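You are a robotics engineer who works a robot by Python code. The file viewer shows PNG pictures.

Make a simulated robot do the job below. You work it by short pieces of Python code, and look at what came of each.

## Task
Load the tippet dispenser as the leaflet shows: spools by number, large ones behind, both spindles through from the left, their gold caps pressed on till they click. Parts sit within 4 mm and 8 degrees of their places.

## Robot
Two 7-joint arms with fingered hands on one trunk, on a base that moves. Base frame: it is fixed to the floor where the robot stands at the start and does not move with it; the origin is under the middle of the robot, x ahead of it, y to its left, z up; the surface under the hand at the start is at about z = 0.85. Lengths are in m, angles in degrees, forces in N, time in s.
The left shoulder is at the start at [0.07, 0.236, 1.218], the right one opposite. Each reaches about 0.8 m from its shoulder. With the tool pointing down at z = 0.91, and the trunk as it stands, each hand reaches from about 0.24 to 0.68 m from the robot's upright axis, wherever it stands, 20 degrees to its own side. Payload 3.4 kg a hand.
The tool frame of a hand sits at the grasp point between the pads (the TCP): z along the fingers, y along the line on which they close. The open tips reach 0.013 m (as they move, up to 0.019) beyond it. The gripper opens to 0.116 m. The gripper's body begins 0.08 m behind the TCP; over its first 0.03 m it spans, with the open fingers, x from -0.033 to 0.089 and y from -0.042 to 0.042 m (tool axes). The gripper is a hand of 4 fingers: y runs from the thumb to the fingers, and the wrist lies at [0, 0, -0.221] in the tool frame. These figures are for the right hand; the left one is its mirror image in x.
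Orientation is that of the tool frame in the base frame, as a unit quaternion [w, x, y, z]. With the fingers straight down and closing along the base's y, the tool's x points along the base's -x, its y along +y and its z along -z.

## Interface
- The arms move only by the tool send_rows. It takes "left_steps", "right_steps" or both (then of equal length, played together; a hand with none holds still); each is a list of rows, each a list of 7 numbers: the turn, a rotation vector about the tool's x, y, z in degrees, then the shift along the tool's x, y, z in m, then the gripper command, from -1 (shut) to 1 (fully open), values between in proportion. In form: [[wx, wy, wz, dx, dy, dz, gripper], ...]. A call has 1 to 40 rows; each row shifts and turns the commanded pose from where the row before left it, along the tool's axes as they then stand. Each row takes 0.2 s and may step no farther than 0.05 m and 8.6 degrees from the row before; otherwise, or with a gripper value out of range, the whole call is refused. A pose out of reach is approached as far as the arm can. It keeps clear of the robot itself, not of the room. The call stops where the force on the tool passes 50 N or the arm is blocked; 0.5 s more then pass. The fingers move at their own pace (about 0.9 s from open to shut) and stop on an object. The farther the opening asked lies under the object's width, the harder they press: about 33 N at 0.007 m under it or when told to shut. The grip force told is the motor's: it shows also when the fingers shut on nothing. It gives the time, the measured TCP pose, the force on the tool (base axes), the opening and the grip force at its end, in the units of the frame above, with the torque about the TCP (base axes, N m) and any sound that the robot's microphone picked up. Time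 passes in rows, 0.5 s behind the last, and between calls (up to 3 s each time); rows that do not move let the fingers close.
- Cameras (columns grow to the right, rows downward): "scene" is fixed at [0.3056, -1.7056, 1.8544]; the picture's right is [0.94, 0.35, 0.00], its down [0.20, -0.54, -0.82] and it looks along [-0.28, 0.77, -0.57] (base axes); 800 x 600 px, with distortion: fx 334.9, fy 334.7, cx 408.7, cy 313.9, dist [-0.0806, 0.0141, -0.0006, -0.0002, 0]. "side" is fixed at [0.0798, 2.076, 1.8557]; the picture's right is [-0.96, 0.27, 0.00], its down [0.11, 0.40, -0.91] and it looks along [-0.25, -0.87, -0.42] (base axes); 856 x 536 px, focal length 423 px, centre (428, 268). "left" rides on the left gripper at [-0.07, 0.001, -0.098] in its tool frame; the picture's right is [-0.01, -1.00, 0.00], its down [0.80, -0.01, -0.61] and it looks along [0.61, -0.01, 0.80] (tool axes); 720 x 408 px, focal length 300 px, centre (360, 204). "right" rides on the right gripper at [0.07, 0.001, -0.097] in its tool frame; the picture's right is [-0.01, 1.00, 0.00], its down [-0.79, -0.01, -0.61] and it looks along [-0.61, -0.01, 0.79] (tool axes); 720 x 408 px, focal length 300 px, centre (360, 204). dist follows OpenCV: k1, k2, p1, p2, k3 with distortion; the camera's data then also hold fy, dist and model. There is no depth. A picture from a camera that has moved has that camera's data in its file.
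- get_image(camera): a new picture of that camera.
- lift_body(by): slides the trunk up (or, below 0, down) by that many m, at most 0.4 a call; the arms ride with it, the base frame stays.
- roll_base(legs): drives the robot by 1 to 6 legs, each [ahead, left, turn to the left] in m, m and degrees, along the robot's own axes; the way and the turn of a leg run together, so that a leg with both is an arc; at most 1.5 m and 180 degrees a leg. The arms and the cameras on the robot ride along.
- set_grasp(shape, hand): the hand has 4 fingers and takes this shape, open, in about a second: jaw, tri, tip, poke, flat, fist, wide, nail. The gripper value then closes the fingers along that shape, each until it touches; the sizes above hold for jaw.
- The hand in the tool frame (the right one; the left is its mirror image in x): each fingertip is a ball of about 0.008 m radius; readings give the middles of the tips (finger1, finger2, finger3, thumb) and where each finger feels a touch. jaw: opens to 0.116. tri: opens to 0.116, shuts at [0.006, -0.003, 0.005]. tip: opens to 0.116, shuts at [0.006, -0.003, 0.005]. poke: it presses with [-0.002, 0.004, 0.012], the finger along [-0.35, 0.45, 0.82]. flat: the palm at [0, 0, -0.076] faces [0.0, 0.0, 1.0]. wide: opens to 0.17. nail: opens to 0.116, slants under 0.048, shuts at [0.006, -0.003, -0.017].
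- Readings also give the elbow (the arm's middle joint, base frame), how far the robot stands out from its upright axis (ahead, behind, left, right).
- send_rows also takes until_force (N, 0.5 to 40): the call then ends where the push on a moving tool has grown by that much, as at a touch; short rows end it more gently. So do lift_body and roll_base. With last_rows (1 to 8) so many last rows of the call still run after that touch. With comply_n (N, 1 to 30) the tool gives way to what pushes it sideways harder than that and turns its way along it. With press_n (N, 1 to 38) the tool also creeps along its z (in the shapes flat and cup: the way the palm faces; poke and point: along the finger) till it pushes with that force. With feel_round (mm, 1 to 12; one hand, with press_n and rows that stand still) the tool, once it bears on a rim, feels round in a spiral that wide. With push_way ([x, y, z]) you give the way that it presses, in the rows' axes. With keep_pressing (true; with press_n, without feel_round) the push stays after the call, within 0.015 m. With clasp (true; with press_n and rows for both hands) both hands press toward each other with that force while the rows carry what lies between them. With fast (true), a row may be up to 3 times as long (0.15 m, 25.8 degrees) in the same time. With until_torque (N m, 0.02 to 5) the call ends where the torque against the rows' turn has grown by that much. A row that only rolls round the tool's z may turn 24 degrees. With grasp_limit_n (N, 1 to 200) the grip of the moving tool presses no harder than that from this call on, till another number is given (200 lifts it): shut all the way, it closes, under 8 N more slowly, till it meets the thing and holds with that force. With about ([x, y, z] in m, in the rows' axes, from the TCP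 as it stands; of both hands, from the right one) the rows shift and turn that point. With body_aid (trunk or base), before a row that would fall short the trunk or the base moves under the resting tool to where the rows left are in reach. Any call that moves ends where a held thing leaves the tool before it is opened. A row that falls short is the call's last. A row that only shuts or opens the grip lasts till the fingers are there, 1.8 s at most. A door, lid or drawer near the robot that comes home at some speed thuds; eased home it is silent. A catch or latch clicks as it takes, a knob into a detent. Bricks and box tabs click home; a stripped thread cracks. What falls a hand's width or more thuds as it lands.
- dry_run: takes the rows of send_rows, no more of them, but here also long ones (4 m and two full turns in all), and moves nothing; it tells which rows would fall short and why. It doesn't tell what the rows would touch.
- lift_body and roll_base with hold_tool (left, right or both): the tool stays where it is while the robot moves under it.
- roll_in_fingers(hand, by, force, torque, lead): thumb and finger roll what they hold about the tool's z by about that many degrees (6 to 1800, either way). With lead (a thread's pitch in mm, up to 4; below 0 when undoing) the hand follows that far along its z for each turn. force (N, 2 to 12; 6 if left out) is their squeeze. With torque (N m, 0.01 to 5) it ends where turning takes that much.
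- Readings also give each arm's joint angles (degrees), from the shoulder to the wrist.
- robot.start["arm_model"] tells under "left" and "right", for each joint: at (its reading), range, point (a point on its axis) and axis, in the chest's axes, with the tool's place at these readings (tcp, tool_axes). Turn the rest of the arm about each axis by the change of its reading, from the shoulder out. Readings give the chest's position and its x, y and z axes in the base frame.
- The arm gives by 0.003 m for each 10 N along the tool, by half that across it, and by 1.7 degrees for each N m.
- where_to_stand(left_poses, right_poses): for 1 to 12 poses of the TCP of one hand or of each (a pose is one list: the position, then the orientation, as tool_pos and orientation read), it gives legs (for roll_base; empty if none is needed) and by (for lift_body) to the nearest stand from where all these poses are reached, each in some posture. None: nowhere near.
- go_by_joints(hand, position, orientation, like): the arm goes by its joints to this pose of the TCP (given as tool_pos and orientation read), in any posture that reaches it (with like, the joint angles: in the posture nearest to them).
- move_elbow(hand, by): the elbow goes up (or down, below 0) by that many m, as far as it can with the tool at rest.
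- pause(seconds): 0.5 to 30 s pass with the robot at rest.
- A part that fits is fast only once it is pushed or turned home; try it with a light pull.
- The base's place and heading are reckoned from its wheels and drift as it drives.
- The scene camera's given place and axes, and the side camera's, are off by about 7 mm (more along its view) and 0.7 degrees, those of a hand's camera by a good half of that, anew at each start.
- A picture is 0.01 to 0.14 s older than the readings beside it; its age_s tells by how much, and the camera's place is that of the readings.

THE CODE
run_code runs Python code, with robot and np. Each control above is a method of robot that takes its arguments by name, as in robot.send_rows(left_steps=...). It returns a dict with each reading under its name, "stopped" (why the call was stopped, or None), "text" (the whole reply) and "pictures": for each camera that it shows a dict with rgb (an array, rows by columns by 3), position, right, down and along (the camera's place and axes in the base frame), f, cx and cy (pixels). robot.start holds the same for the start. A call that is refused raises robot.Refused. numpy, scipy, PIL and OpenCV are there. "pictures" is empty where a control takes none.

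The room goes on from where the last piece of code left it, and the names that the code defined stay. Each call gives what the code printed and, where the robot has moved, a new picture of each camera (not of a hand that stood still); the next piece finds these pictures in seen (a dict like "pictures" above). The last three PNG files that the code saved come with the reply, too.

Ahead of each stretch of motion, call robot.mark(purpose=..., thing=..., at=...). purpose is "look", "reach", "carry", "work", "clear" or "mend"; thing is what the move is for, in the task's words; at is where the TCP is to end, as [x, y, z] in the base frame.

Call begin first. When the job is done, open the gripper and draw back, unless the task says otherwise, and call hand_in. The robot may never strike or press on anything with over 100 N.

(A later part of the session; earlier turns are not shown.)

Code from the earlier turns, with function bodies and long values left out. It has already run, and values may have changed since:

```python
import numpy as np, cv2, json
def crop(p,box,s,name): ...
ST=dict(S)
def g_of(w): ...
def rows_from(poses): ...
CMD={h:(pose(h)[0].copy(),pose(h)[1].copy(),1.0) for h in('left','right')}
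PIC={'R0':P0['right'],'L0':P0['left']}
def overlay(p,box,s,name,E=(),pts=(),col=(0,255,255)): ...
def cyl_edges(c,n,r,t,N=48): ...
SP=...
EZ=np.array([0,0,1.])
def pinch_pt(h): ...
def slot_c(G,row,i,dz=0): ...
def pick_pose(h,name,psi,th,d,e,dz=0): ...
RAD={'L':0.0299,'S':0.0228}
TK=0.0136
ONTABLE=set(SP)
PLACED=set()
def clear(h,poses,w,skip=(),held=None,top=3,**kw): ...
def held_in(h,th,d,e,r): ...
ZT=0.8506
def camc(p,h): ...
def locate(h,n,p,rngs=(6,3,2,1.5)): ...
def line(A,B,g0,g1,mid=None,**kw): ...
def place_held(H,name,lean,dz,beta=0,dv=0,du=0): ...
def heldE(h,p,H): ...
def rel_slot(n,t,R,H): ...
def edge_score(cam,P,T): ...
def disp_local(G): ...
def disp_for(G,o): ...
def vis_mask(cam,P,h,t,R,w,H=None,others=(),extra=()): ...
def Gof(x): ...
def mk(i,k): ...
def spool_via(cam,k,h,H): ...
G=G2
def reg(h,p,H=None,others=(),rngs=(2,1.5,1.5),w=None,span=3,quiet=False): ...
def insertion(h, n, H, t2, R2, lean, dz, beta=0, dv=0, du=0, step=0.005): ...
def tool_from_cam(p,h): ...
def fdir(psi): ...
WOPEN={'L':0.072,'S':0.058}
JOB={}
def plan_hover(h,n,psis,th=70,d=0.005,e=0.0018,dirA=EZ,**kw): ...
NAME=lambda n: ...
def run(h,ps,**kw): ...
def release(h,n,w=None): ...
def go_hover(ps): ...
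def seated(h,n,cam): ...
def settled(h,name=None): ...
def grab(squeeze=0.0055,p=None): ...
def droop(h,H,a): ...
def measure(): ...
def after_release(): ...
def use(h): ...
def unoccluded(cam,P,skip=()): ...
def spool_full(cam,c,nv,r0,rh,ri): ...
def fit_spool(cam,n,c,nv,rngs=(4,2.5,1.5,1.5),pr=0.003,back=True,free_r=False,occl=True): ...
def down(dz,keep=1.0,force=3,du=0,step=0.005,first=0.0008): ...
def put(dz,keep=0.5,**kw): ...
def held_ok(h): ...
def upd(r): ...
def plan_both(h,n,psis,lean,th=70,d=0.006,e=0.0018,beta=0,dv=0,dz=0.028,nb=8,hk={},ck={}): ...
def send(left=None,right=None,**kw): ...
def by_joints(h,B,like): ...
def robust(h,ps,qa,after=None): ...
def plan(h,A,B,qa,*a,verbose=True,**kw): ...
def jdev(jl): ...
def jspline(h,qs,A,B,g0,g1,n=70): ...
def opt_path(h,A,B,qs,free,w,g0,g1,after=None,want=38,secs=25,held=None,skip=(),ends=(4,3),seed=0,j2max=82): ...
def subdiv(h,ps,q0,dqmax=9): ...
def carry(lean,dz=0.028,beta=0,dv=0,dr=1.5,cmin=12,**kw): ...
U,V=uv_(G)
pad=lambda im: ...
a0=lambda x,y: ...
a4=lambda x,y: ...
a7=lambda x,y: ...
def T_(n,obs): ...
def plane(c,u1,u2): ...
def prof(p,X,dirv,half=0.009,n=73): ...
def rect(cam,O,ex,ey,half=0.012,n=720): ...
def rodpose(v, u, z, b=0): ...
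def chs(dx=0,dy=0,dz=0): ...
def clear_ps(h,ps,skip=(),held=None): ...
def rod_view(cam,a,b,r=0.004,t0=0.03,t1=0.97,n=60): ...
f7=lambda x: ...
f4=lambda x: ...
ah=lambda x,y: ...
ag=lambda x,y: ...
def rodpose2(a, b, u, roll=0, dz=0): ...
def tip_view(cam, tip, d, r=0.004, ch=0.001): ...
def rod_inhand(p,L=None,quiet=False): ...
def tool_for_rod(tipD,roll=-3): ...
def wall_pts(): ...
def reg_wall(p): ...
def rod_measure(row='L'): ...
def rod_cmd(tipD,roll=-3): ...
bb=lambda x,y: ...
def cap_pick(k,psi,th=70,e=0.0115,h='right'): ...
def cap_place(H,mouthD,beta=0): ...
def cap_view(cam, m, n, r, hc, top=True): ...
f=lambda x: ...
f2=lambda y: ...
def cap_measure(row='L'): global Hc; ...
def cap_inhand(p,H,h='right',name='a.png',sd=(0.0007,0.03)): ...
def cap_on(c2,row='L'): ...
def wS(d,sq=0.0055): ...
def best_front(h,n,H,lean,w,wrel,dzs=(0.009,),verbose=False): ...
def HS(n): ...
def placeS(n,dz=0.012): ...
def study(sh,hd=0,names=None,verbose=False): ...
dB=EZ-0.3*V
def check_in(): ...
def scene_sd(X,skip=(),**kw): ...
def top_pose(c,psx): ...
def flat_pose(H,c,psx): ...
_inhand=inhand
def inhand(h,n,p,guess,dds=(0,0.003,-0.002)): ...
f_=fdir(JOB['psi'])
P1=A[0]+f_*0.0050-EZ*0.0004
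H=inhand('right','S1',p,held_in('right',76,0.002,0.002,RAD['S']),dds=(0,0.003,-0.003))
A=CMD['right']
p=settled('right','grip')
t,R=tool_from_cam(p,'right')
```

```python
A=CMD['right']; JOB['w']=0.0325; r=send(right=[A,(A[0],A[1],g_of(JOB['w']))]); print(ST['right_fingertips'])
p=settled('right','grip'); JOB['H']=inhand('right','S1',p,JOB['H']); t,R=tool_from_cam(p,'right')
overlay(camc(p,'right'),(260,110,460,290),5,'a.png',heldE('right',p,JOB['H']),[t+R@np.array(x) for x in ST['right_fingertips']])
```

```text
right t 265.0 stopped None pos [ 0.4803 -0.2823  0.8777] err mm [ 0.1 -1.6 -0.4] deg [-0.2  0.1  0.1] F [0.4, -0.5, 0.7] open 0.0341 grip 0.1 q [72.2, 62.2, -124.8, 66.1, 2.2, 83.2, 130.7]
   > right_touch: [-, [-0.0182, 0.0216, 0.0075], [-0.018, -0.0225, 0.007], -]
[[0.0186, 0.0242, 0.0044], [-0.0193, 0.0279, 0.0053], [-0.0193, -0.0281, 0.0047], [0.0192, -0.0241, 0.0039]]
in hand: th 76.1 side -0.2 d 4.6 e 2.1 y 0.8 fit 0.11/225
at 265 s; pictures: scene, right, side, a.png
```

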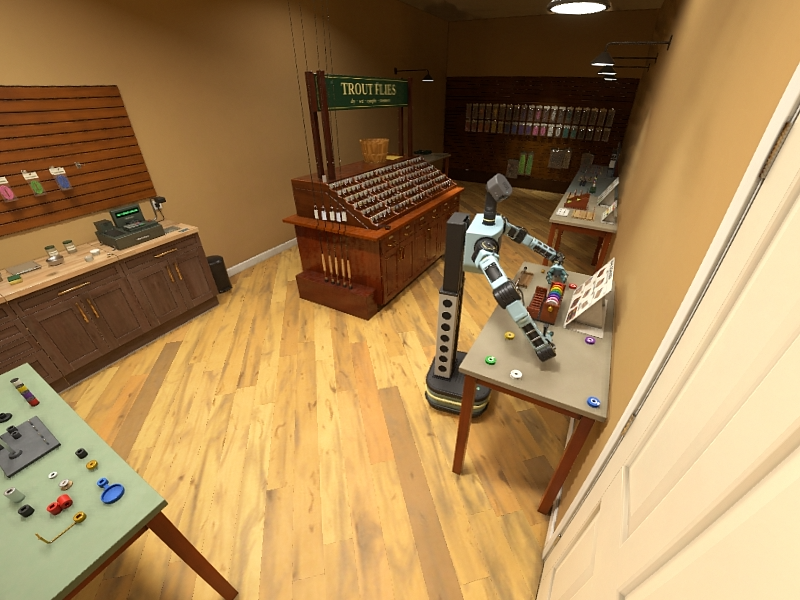

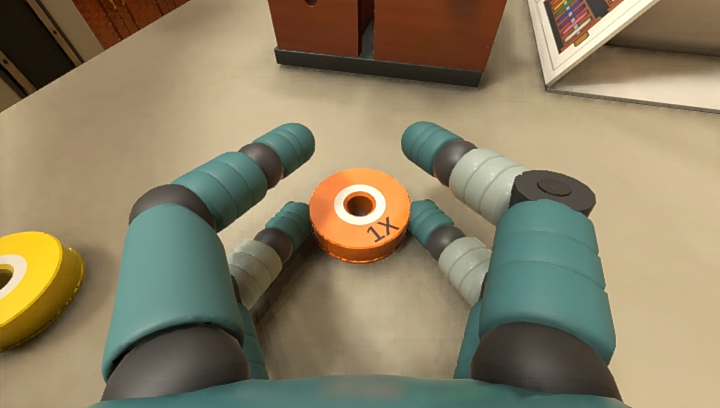

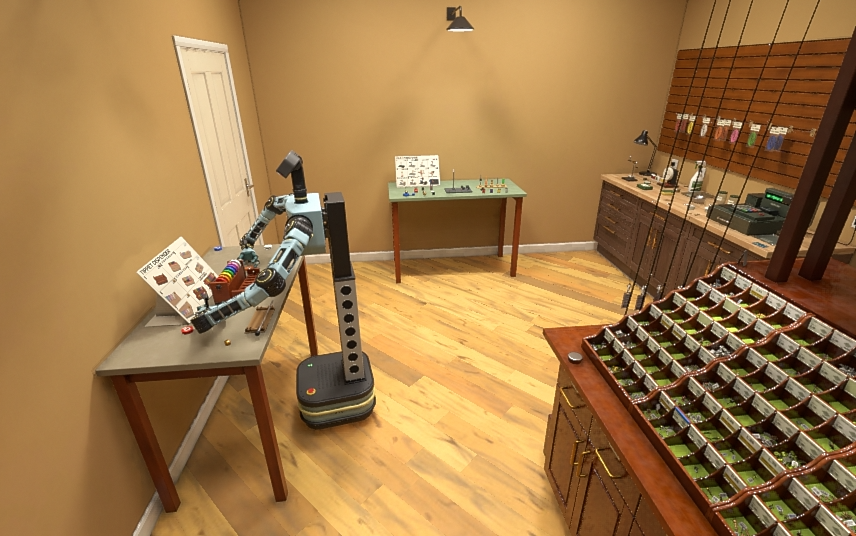

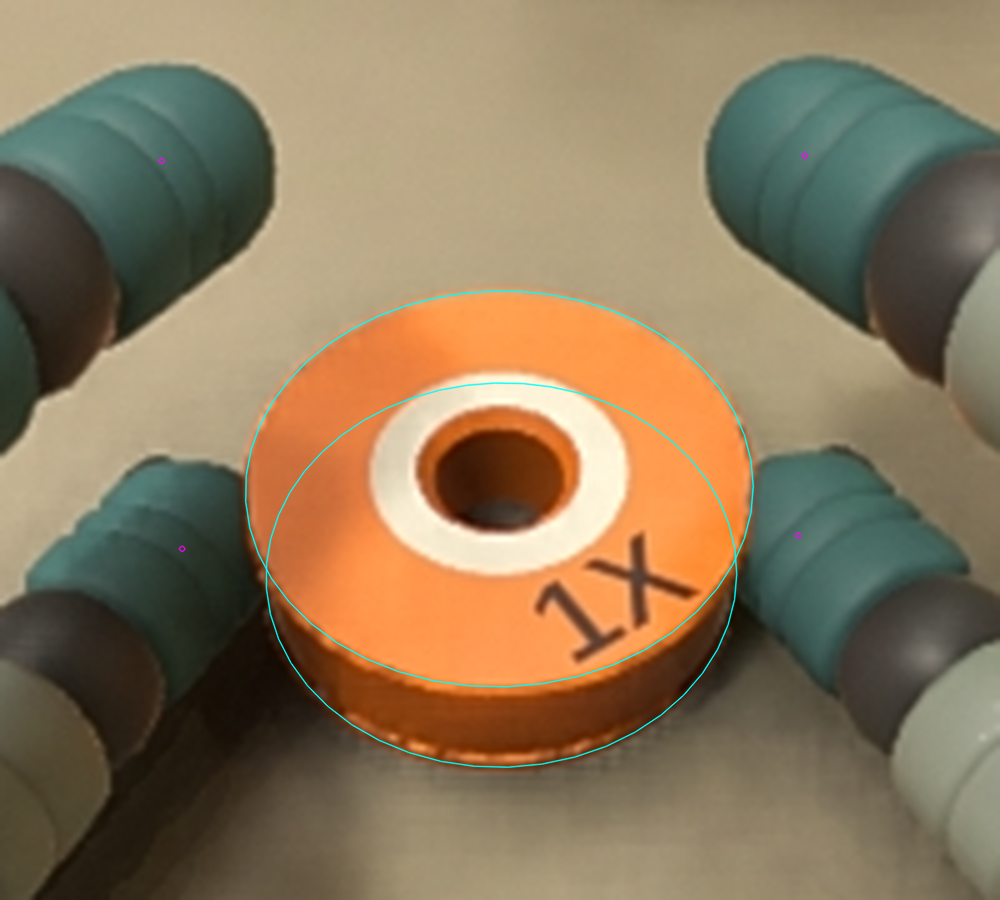

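```python
H0=JOB['H']; r=upd(robot.pause(seconds=2)); print(ST['clock'],ST['right_opening'],ST['right_grip_force'],ST['right_fingertips'],ST.get('right_touch'))
p=settled('right','grip'); JOB['H']=inhand('right','S1',p,JOB['H'])
```

```text
267.0 0.034 0.0 [[0.0186, 0.0242, 0.0044], [-0.0185, 0.027, 0.005], [-0.0185, -0.0269, 0.005], [0.0192, -0.0241, 0.0039]] [None, [-0.0181, 0.0222, 0.0058], [-0.0179, -0.0219, 0.0064], None]
in hand: th 76.2 side 0.0 d 4.5 e 2.0 y 0.5 fit 0.11/221
at 267 s; pictures: scene, side
```

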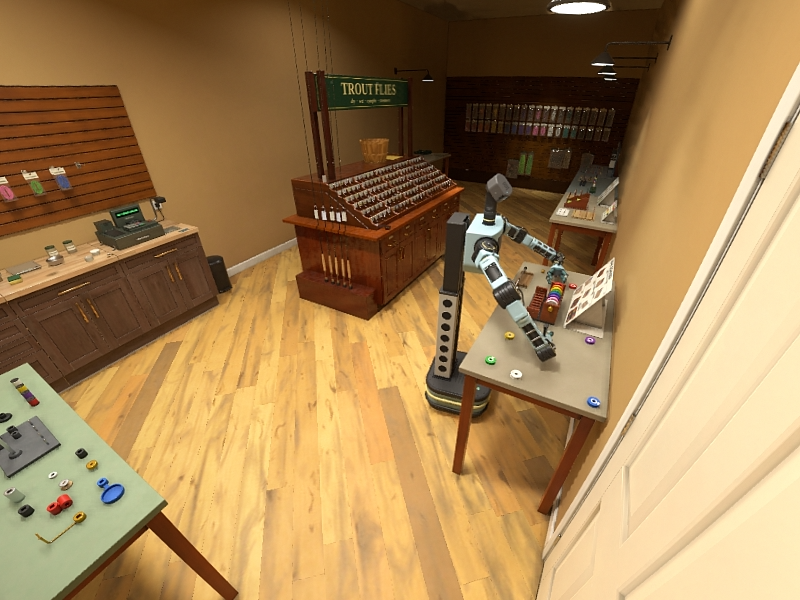

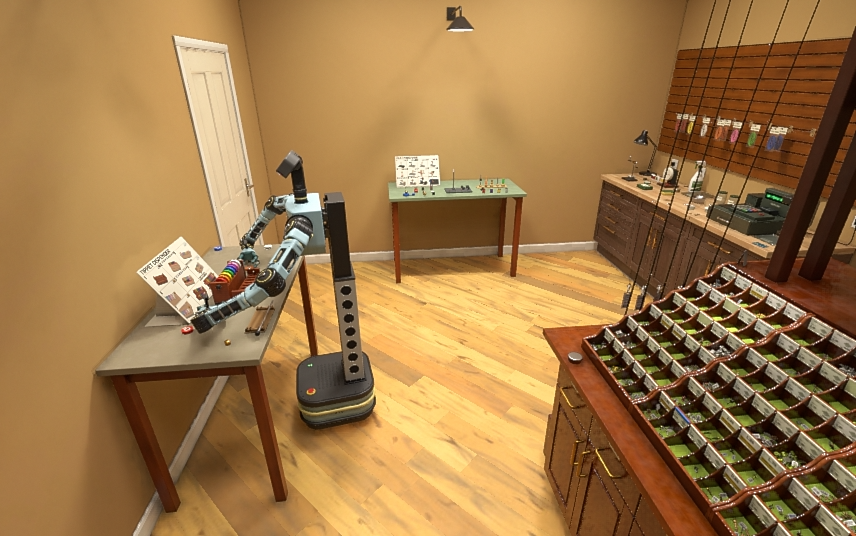

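```python
def carry(lean,dz=0.028,beta=0,dv=0,dr=1.5,cmin=12,split=None,**kw):
    h,n,H=JOB['h'],JOB['n'],JOB['H']; g=CMD[h][2]; Hd=droop(h,H,dr); JOB.update(lean=lean,beta=beta,dv=dv); q=ST[h+'_joint angles']
    B=place_held(Hd,n,lean,dz,beta,dv); B2=place_held(Hd,n,lean,dz-0.015,beta,dv); ONTABLE.discard(n)
    rr=plan(h,CMD[h],B,q,g,g,max(JOB['w'],0.04),skip=(n,),held=H,after=B2,cmin=cmin,**kw)
    for r in rr:
        if r['rob'][0]>3 or r['rob'][3]>45: continue
        ps=subdiv(h,r['ps'],q,11); ps=ps if len(ps)<=41 else r['ps']
        t=robot.dry_run(**{h+'_steps':rows_from(ps)[:40]})['text']
        if 'every row is in reach' in t: break
        print(t[:200])
    else: raise RuntimeError('no plan')
    robot.mark(purpose='carry',thing=NAME(n),at=B2[0].tolist())
    if split:
        r=run(h,ps[:split+1]); assert held_ok(h),'lost'; p=settled(h,'mid'); H2=inhand(h,n,p,H); JOB['H']=H2; JOB['rest']=ps[split:]
        if np.linalg.norm(H2[0]-H[0])>0.0025: print('moved in the fingers'); return None
        ps=ps[split:]
    r=run(h,ps); assert held_ok(h),'lost'; return measure()
JOB['wrel']=0.052
o=carry(-1,dz=0.024,beta=13,dv=-0.006,dr=1,cmin=12,dirB=dB,ups=(0.14,0.18,0.22),split=9)
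if o is not None: print(best_front('right','S1',JOB['H'],-1,0.038,JOB['wrel']))
```

```text
n 28 m 23 j4 rob (np.float64(0.0), 22, 9, 14) (-1.9, 'table') (29.7, 'endR') up 0.18 [ 102   13 -114  117 -108   59  118]
   n 28 m 23 j4 rob (np.float64(0.0), 22, 7, 14) (-1.9, 'table') (28.9, 'endR') up 0.18 [ 102   13 -114  117 -108   59  118]
right t 269.4 stopped None pos [ 0.4608 -0.1739  1.0243] err mm [ 1.1 -2.4  2. ] deg [-0.2  0.1  0.2] F [0.4, 0.4, -0.6] open 0.0338 grip 0.1 q [100.5, 54.5, -116.9, 92.3, -30.4, 88.1, 141.0]
   > right_touch: [-, [-0.0179, 0.0216, 0.0063], [-0.0181, -0.0215, 0.0074], -]
in hand: th 76.4 side -0.2 d 4.9 e 1.3 y 0.7 fit 0.11/223
right t 274.5 stopped None pos [0.4614 0.0457 0.929 ] err mm [-0.1 -2.  -0.7] deg [-0.3  0.3  0.2] F [0.4, 0.0, 0.3] open 0.0337 grip 0.0 q [107.6, 10.3, -118.7, 116.6, -104.7, 53.8, 119.5]
   > right_touch: [-, [-0.0176, 0.0214, 0.0063], [-0.0179, -0.0221, 0.0063], -]
in hand: th 76.8 side -0.3 d 6.1 e 1.0 y 0.2 fit 0.13/226
reg shift(v,u,z) mm [1.2 0.3 0.6] turn [-0.07  0.   -0.01] fit 0.24/95
spool vs seat (v,u,z) mm [-4.2 -2.1 22. ] tilt -0.8 yaw -0.4
true-aim (v,u,z) [ 1.3 -1.  -0.5]
(5.36, 11, -0.0065, 0.009, [(5.5, 'front'), (6.0, 'pL3')], [(4.4, 'rear'), (6.0, 'pL3')])
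at 274 s; pictures: scene, right, side, a.png
```

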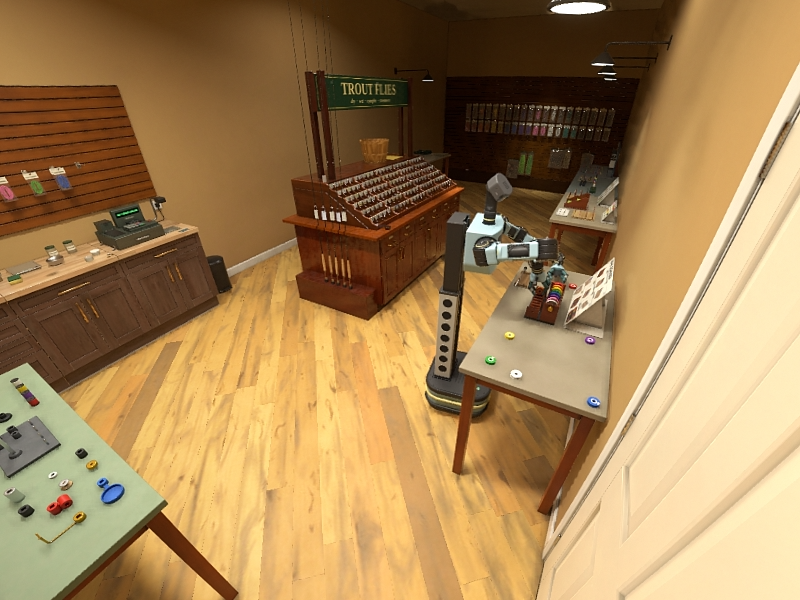

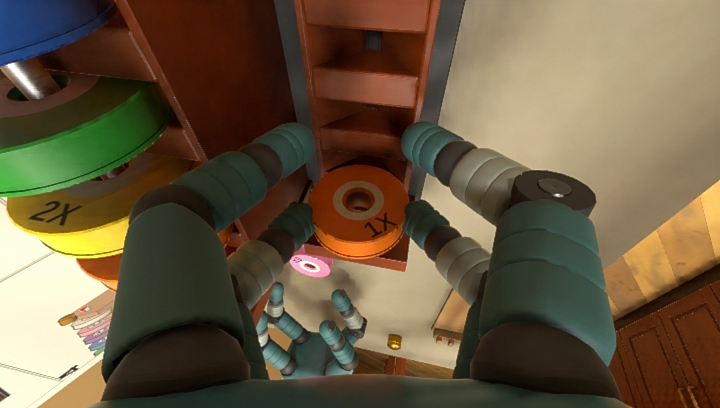

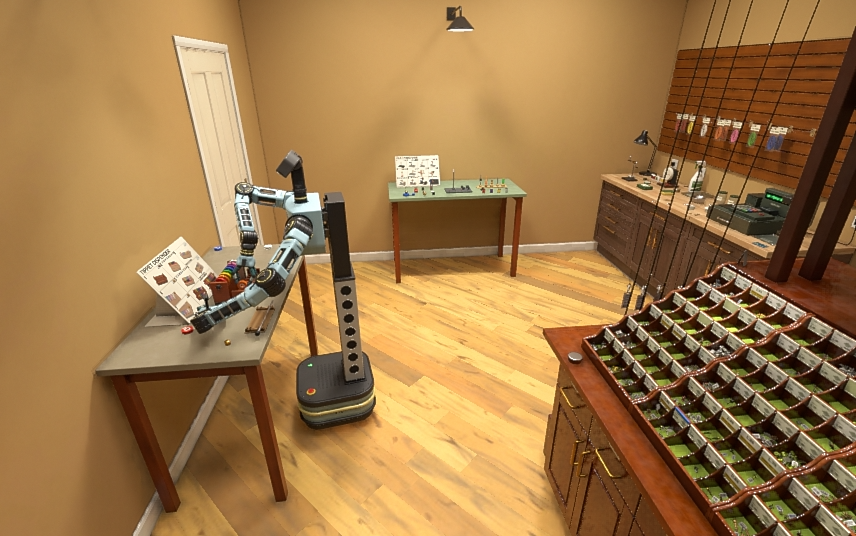

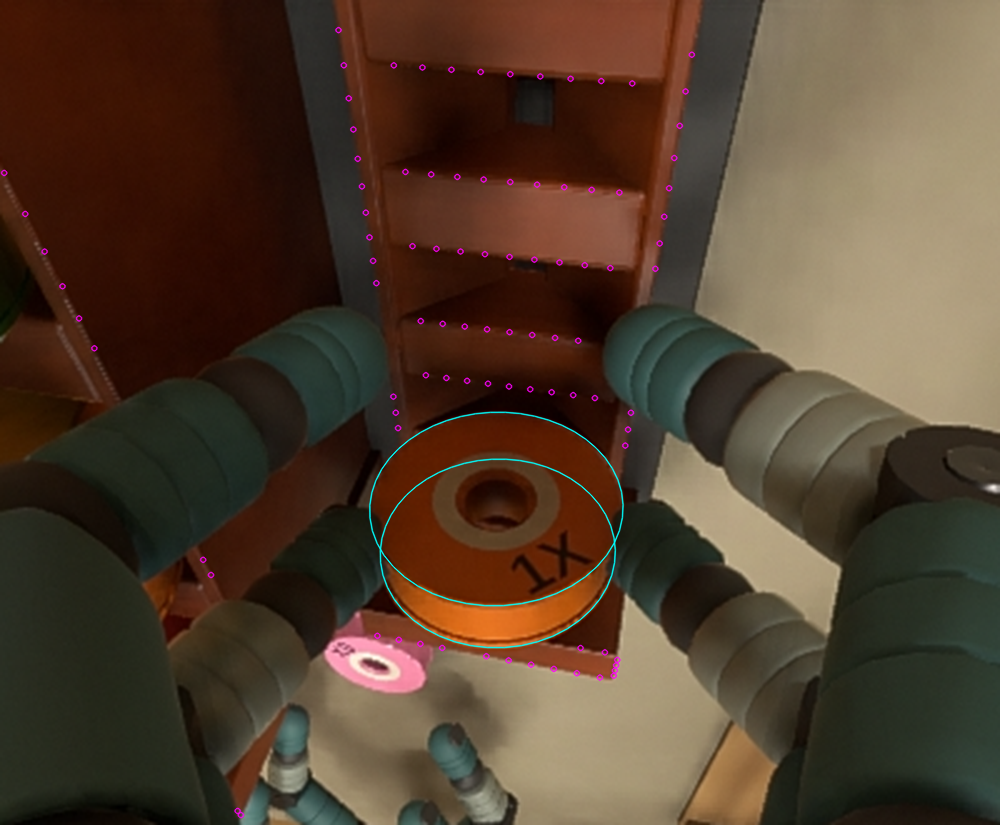

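```python
JOB.update(beta=12.5,dv=-0.0055); ok=put(0.009,keep=0.7,step=0.004)
p=PIC['rel'] if ok else PIC['in']; c2,t2,R2,Pv=reg('right',p,quiet=True); overlay(c2,(240,110,480,290),4,'b.png',cyl_edges(slot_c(G,'S',1,-0.0015),U,RAD['S'],TK))
```

```text
clear [(4.0, 'front'), (8.5, 'pL3'), (9.2, 'rear')] shift [ -1.4   1.6 -13.5]
right t 275.9 stopped None pos [0.4597 0.0474 0.9187] err mm [-0.6 -2.1  2.5] deg [0.  0.2 0. ] F [-0.4, -0.4, -0.6] open 0.0337 grip 0.0 q [106.9, 9.6, -120.4, 116.5, -107.2, 51.8, 122.0]
   > right_touch: [-, [-0.0177, 0.0209, 0.0056], [-0.0183, -0.0224, 0.006], -]
reg shift(v,u,z) mm [ 1.6  0.4 -0.3] turn [-0.06  0.03  0.02] fit 0.17/100
spool vs seat (v,u,z) mm [-5.2 -0.5 10.2] tilt 0.3 yaw -0.0
slip in fingers (v,u,z) mm [ 0. -0. -0.] 0.17 116
right t 277.3 stopped None pos [0.4596 0.0472 0.9186] err mm [-0.7 -2.3  2.4] deg [0.  0.2 0. ] F [-0.1, 0.7, -1.1] open 0.0484 grip 0.1 q [106.9, 9.6, -120.4, 116.5, -107.3, 51.9, 122.1]
   > right_touch: [-, [-0.0183, 0.0209, 0.0058], [-0.0183, -0.0219, 0.0048], -]
S1 seat offset (v,u,z) mm [-1.2  0.2  0.4] 0.29 17
at 277 s; pictures: scene, right, side, a.png, b.png
```

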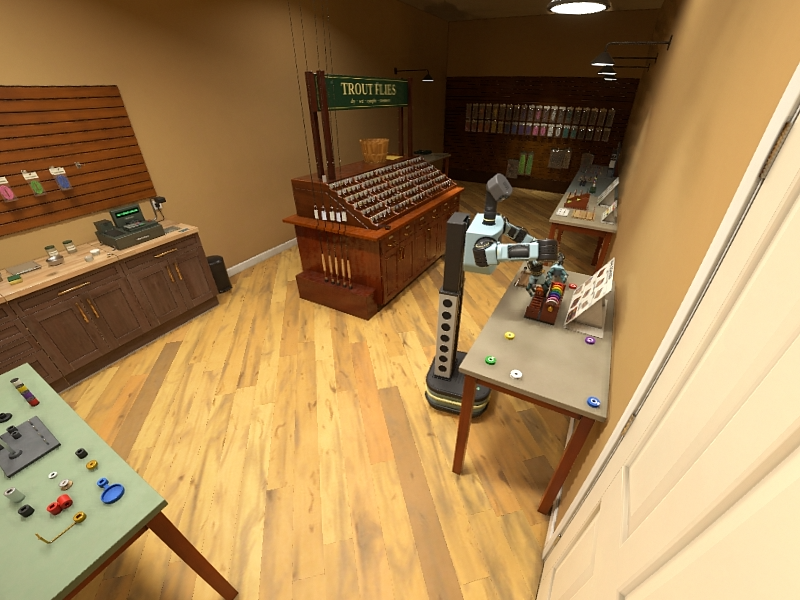

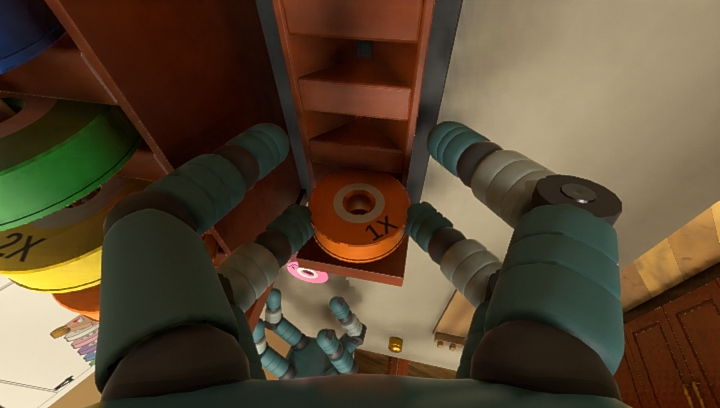

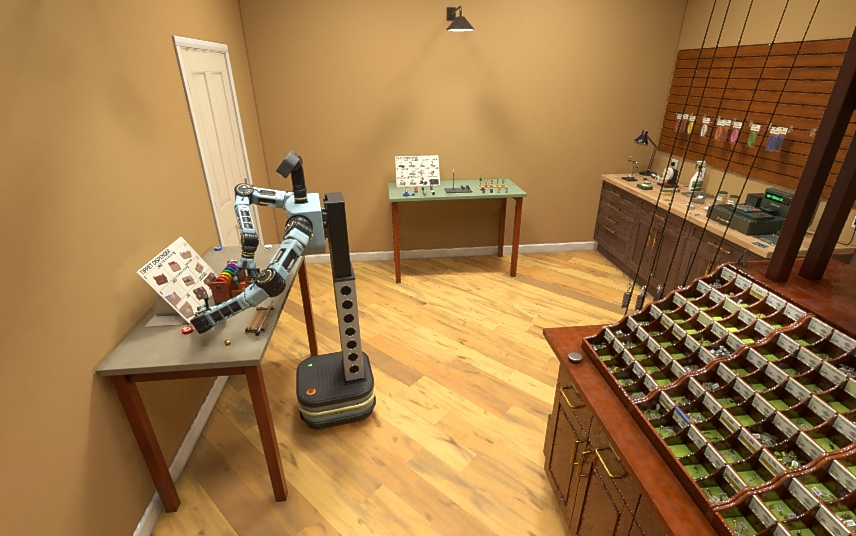

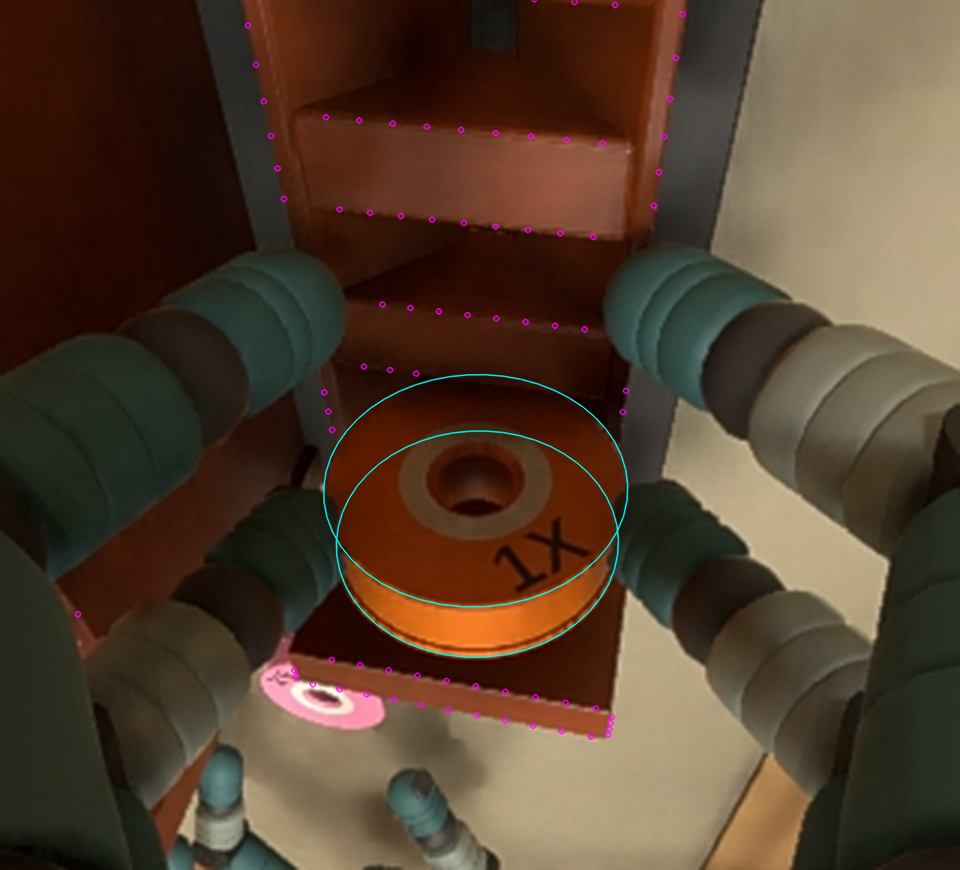

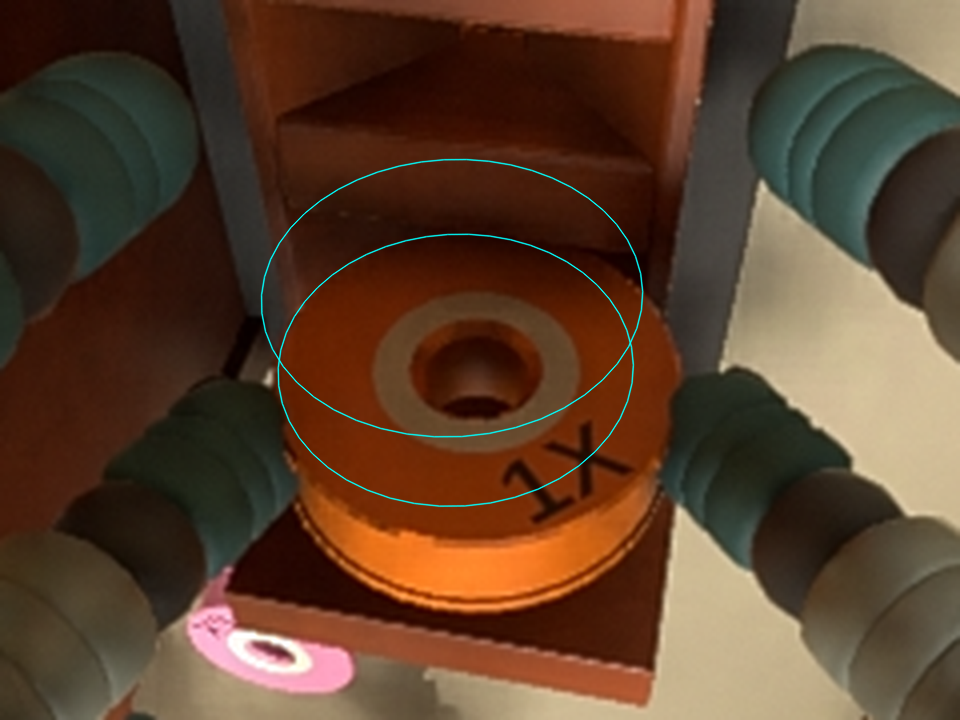

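```python
print(ST['right_fingertips']); print([(w,clear('right',[(t2,R2)],w,('S1',),top=2)) for w in(0.052,0.056,0.060)])
p=settled('right','rel'); crop(p,(200,100,520,330),3,'a.png')
```

```text
[[0.0185, 0.0342, 0.0052], [-0.0191, 0.0268, 0.003], [-0.0193, -0.0267, 0.0027], [0.0187, -0.0341, 0.0045]]
[(0.052, [(4.3, 'rear'), (6.5, 'pL3')]), (0.056, [(3.4, 'rear'), (6.4, 'pL3')]), (0.06, [(2.6, 'rear'), (6.2, 'pL3')])]
at 277 s; pictures: a.png
```

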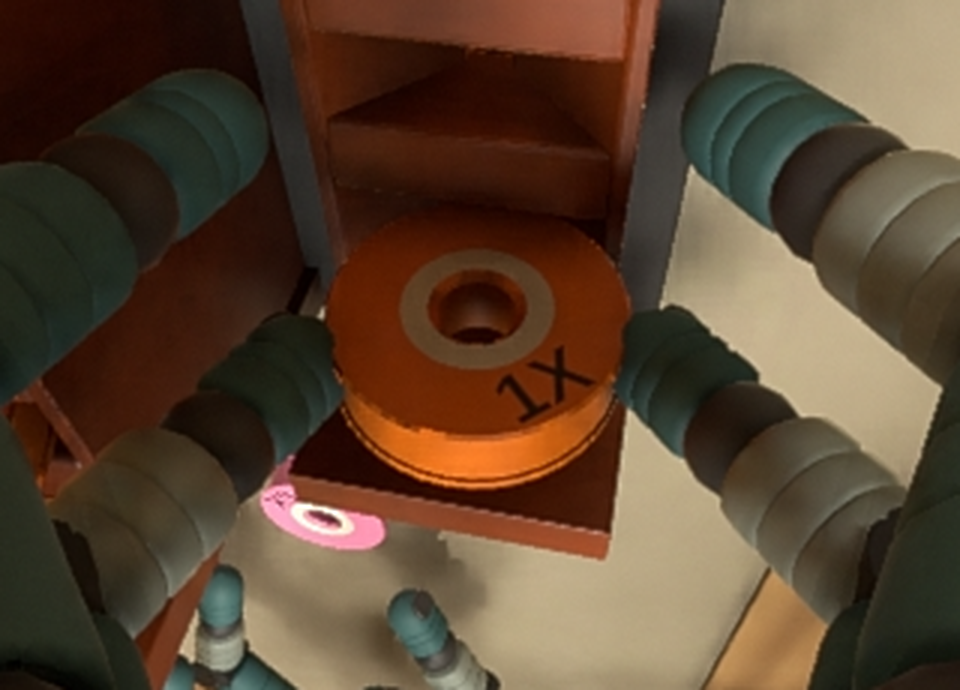

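```python
A=CMD['right']; ps=[A]+[(A[0]-EZ*s,A[1],A[2]) for s in(0.002,0.004,0.004,0.004,0.004,0.004)]
print(clear('right',[(t2-EZ*0.004,R2)],0.052,('S1',)))
robot.mark(purpose='carry',thing=NAME('S1'),at=ps[-1][0].tolist()); r=send(right=ps); print(ST['right_fingertips'],ST.get('right_mean force'))
p=settled('right','rel'); c2,t2,R2,Pv=reg('right',p); overlay(c2,(240,110,480,290),4,'b.png',cyl_edges(slot_c(G,'S',1,-0.0015),U,RAD['S'],TK))
```

```text
[(3.3, 'rear'), (5.4, 'pL3'), (6.0, 'front')]
right t 279.1 stopped None pos [0.4594 0.0472 0.9135] err mm [-0.9 -2.3  1.3] deg [0.  0.2 0. ] F [0.8, -0.2, 0.1] open 0.05 grip 0.1 q [106.4, 9.4, -120.7, 116.3, -108.0, 51.7, 122.5]
[[0.0185, 0.0342, 0.0052], [-0.0185, 0.0309, 0.004], [-0.0189, -0.0312, 0.005], [0.0187, -0.0341, 0.0045]] [-0.02, 0.04, 0.05]
reg shift(v,u,z) mm [ 2.6  0.  -0.1] turn [-0.07 -0.   -0.17] fit 0.16/124
at 279 s; pictures: scene, right, side, b.png
```

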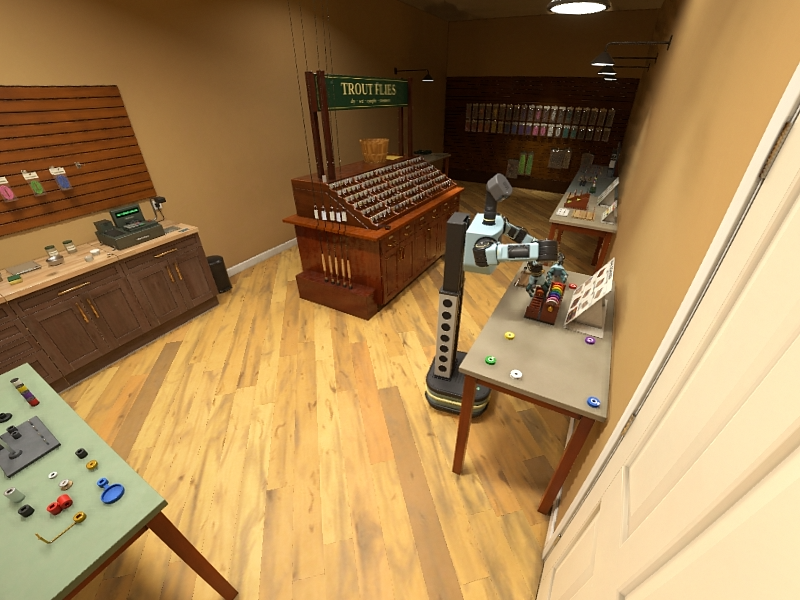

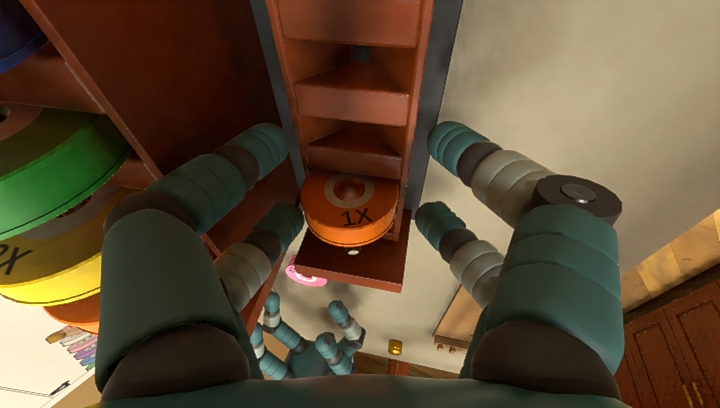

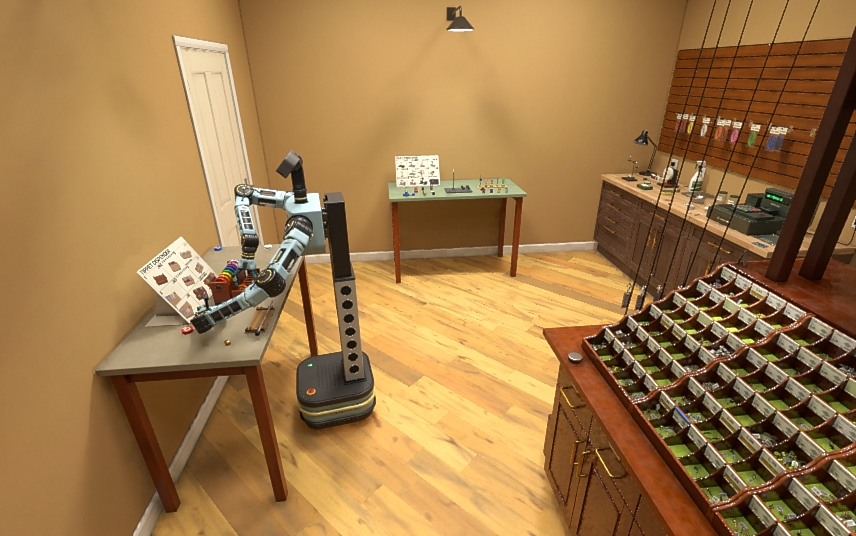

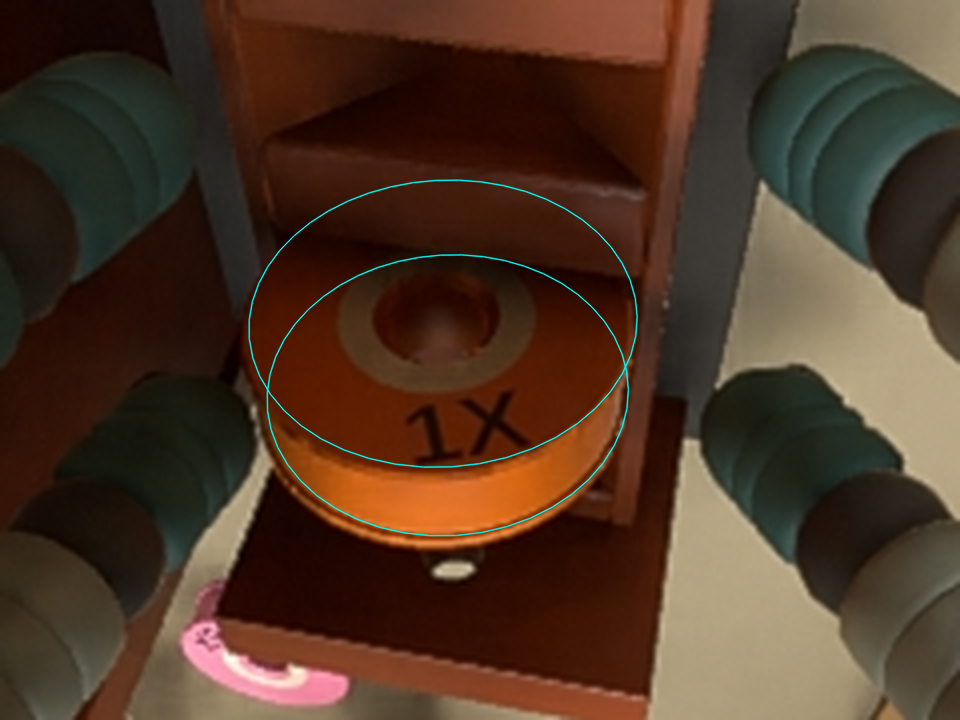

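```python
def grab2(d0=0.001,w=0.035,keep=0.8,tol=0.0014):
    h,n=JOB['h'],JOB['n']; p=settled(h,'hov'); x=locate(h,n,p); t,R=tool_from_cam(p,h); err=t-CMD[h][0]
    print('hover true-aim mm',np.round(err*1e3,1)); SP[n]=tuple(x[:2]); f_=fdir(JOB['psi'])
    pk=pick_pose(h,n,JOB['psi'],JOB['th'],d0,JOB['e']); pk=(pk[0]-keep*err+[0,0,0.6*(x[2]-ZT-TK)]+f_*0.0007,pk[1]); g=CMD[h][2]; JOB['w']=w
    ps=line(CMD[h],pk,g,g,mid=pk[0]+[0,0,0.014]); robot.mark(purpose='reach',thing=NAME(n),at=pk[0].tolist()); r=run(h,ps)
    p=settled(h,'near'); H=inhand(h,n,p,held_in(h,JOB['th'],d0,JOB['e'],RAD[n[0]]),dds=(0,0.003,-0.003)); nl=H[1]; fl=np.array([0,0,1.])-nl*nl[2]; fl/=np.linalg.norm(fl); o=H[0]-pinch_pt(h)
    dd=o@fl-d0; de=-(o@nl)-JOB['e']; A=CMD[h]; P1=A[0].copy(); ps=[A]
    if abs(dd)>tol or de>0.0018: P1=P1+f_*dd*0.9-EZ*max(0,de-0.0005); ps.append((P1,A[1],g)); print('nudge',np.round((P1-A[0])*1e3,1)); H=(H[0]-A[1].T@(P1-A[0]),H[1],H[2])
    r=send(**{h:ps+[(P1,A[1],g_of(w))]}); print(ST[h+'_fingertips'])
    p=settled(h,'grip'); JOB['H']=inhand(h,n,p,H); overlay(camc(p,h),(240,100,480,300),4,'a.png',heldE(h,p,JOB['H'])); JOB['wrel']=0.057
def release(h,n,w=None):
    p,R,g=CMD[h]; g1=g_of(w or WOPEN[n[0]]-0.003); robot.mark(purpose='clear',thing=NAME(n),at=(p+[0,0,0.03]).tolist())
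    r=send(**{h:[(p,R,g),(p,R,g1)]}); ONTABLE.discard(n); PLACED.add(n)
    for k in range(3):
        if not held_ok(h): break
        r=upd(robot.pause(seconds=0.6)); print('waited',ST[h+'_fingertips'],ST.get(h+'_touch'))
    return r
def show_seat(h,n):
    p=settled(h,'rel'); c2,t2,R2,Pv=reg(h,p,quiet=True); overlay(c2,(240,90,480,290),4,'b.png',cyl_edges(slot_c(G,'S',int(n[1]),-0.001),U,RAD['S'],TK))
ps=plan_both('right','S2',(100,112),-1,th=76,d=0.003,e=0.002,beta=13,dv=-0.006,dz=0.024,nb=3,hk=dict(cmin=8,ups=(0.12,0.16),dirA=dB,ts=((0.15,0.92),)),ck=dict(cmin=12,dirB=dB,ups=(0.14,0.18)))
print(clear_ps('right',ps[1:]),clear_ps('right',ps[4:-3])); go_hover(ps)
```

```text
psi 100 (21.1, 'S7') go n 27 m 17 j4 (38.6, 'pL3') [  70   81 -127   81  -11   86  122] | carry n 27 m 18 j4 [  94   22 -109  122 -114   67  114]
 psi 112 (29.6, 'S7') go n 26 m 17 j4 (38.7, 'pL3') [  70   75 -125   76  -17   93  123] | carry n 26 m 18 j4 [  95   22 -109  122 -113   67  115]
chose 112 26
(7.7, 'pS1', 0) (40.8, 'pL3', 0)
right t 285.7 stopped None pos [ 0.3487 -0.3339  0.906 ] err mm [ 1.2 -0.1 -1. ] deg [0.2 0.  0.1] F [0.7, -0.2, -0.4] open 0.0574 grip 0.0 q [79.6, 79.3, -129.2, 80.6, -19.0, 94.2, 126.9]
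locate S2 [ 0.3439 -0.3263  0.8632  0.0117] was [ 0.344  -0.3252] 0.07 120
at 286 s; pictures: scene, right, side, a.png
```

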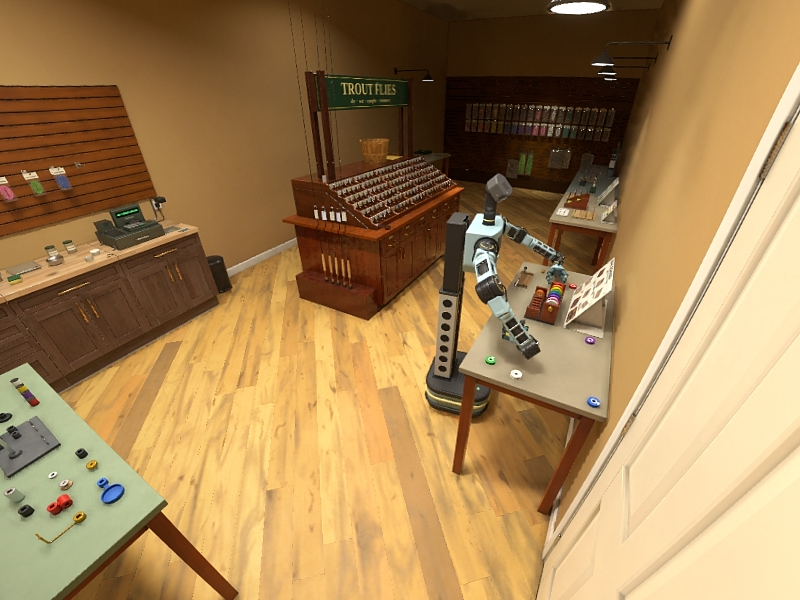

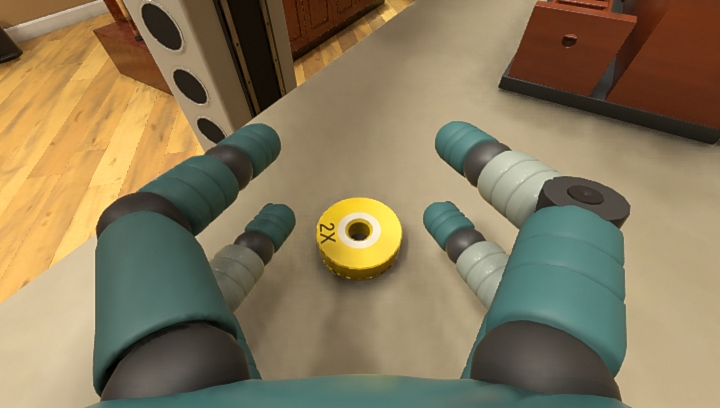

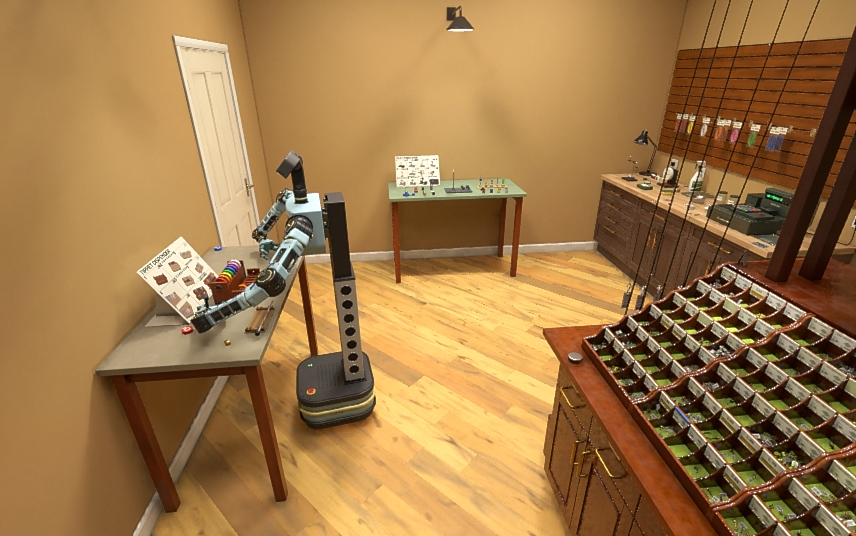

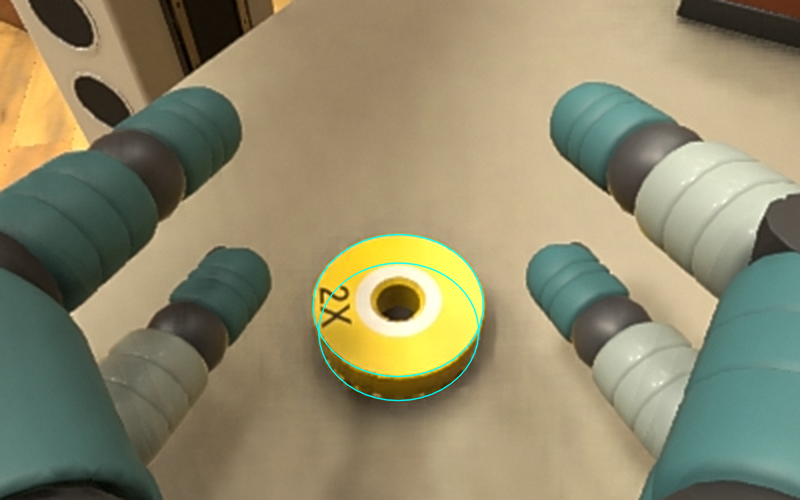

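```python
grab2(d0=0.0014,w=0.035); print(held_ok('right'))
```

```text
locate S2 [ 0.3439 -0.3261  0.8629  0.0117] was [ 0.344  -0.3252] 0.07 120
hover true-aim mm [ 0.1 -2.1 -0.1]
right t 286.7 stopped None pos [ 0.3455 -0.3266  0.8768] err mm [ 1.3 -1.3 -1.5] deg [0.2 0.  0.1] F [0.0, 0.5, 1.3] open 0.0574 grip 0.0 q [74.4, 74.7, -129.8, 77.3, -16.1, 91.8, 122.2]
in hand: th 76.6 side 0.5 d 1.4 e 2.5 y 0.4 fit 0.12/225
right t 288.1 stopped None pos [ 0.3455 -0.3269  0.8771] err mm [ 1.3 -1.6 -1.2] deg [ 0.2 -0.1  0.1] F [-0.4, -0.3, 1.4] open 0.0358 grip 0.0 q [74.5, 74.8, -129.8, 77.3, -16.2, 91.8, 122.2]
   > right_touch: [-, [-0.018, 0.0215, 0.0064], [-0.0192, -0.0235, 0.0045], -]
[[0.0185, 0.025, 0.0055], [-0.0188, 0.0291, 0.0059], [-0.0189, -0.0291, 0.0062], [0.0194, -0.0262, 0.0048]]
in hand: th 76.3 side 0.3 d 3.2 e 3.0 y 0.6 fit 0.12/223
True
at 288 s; pictures: scene, right, side, a.png
```

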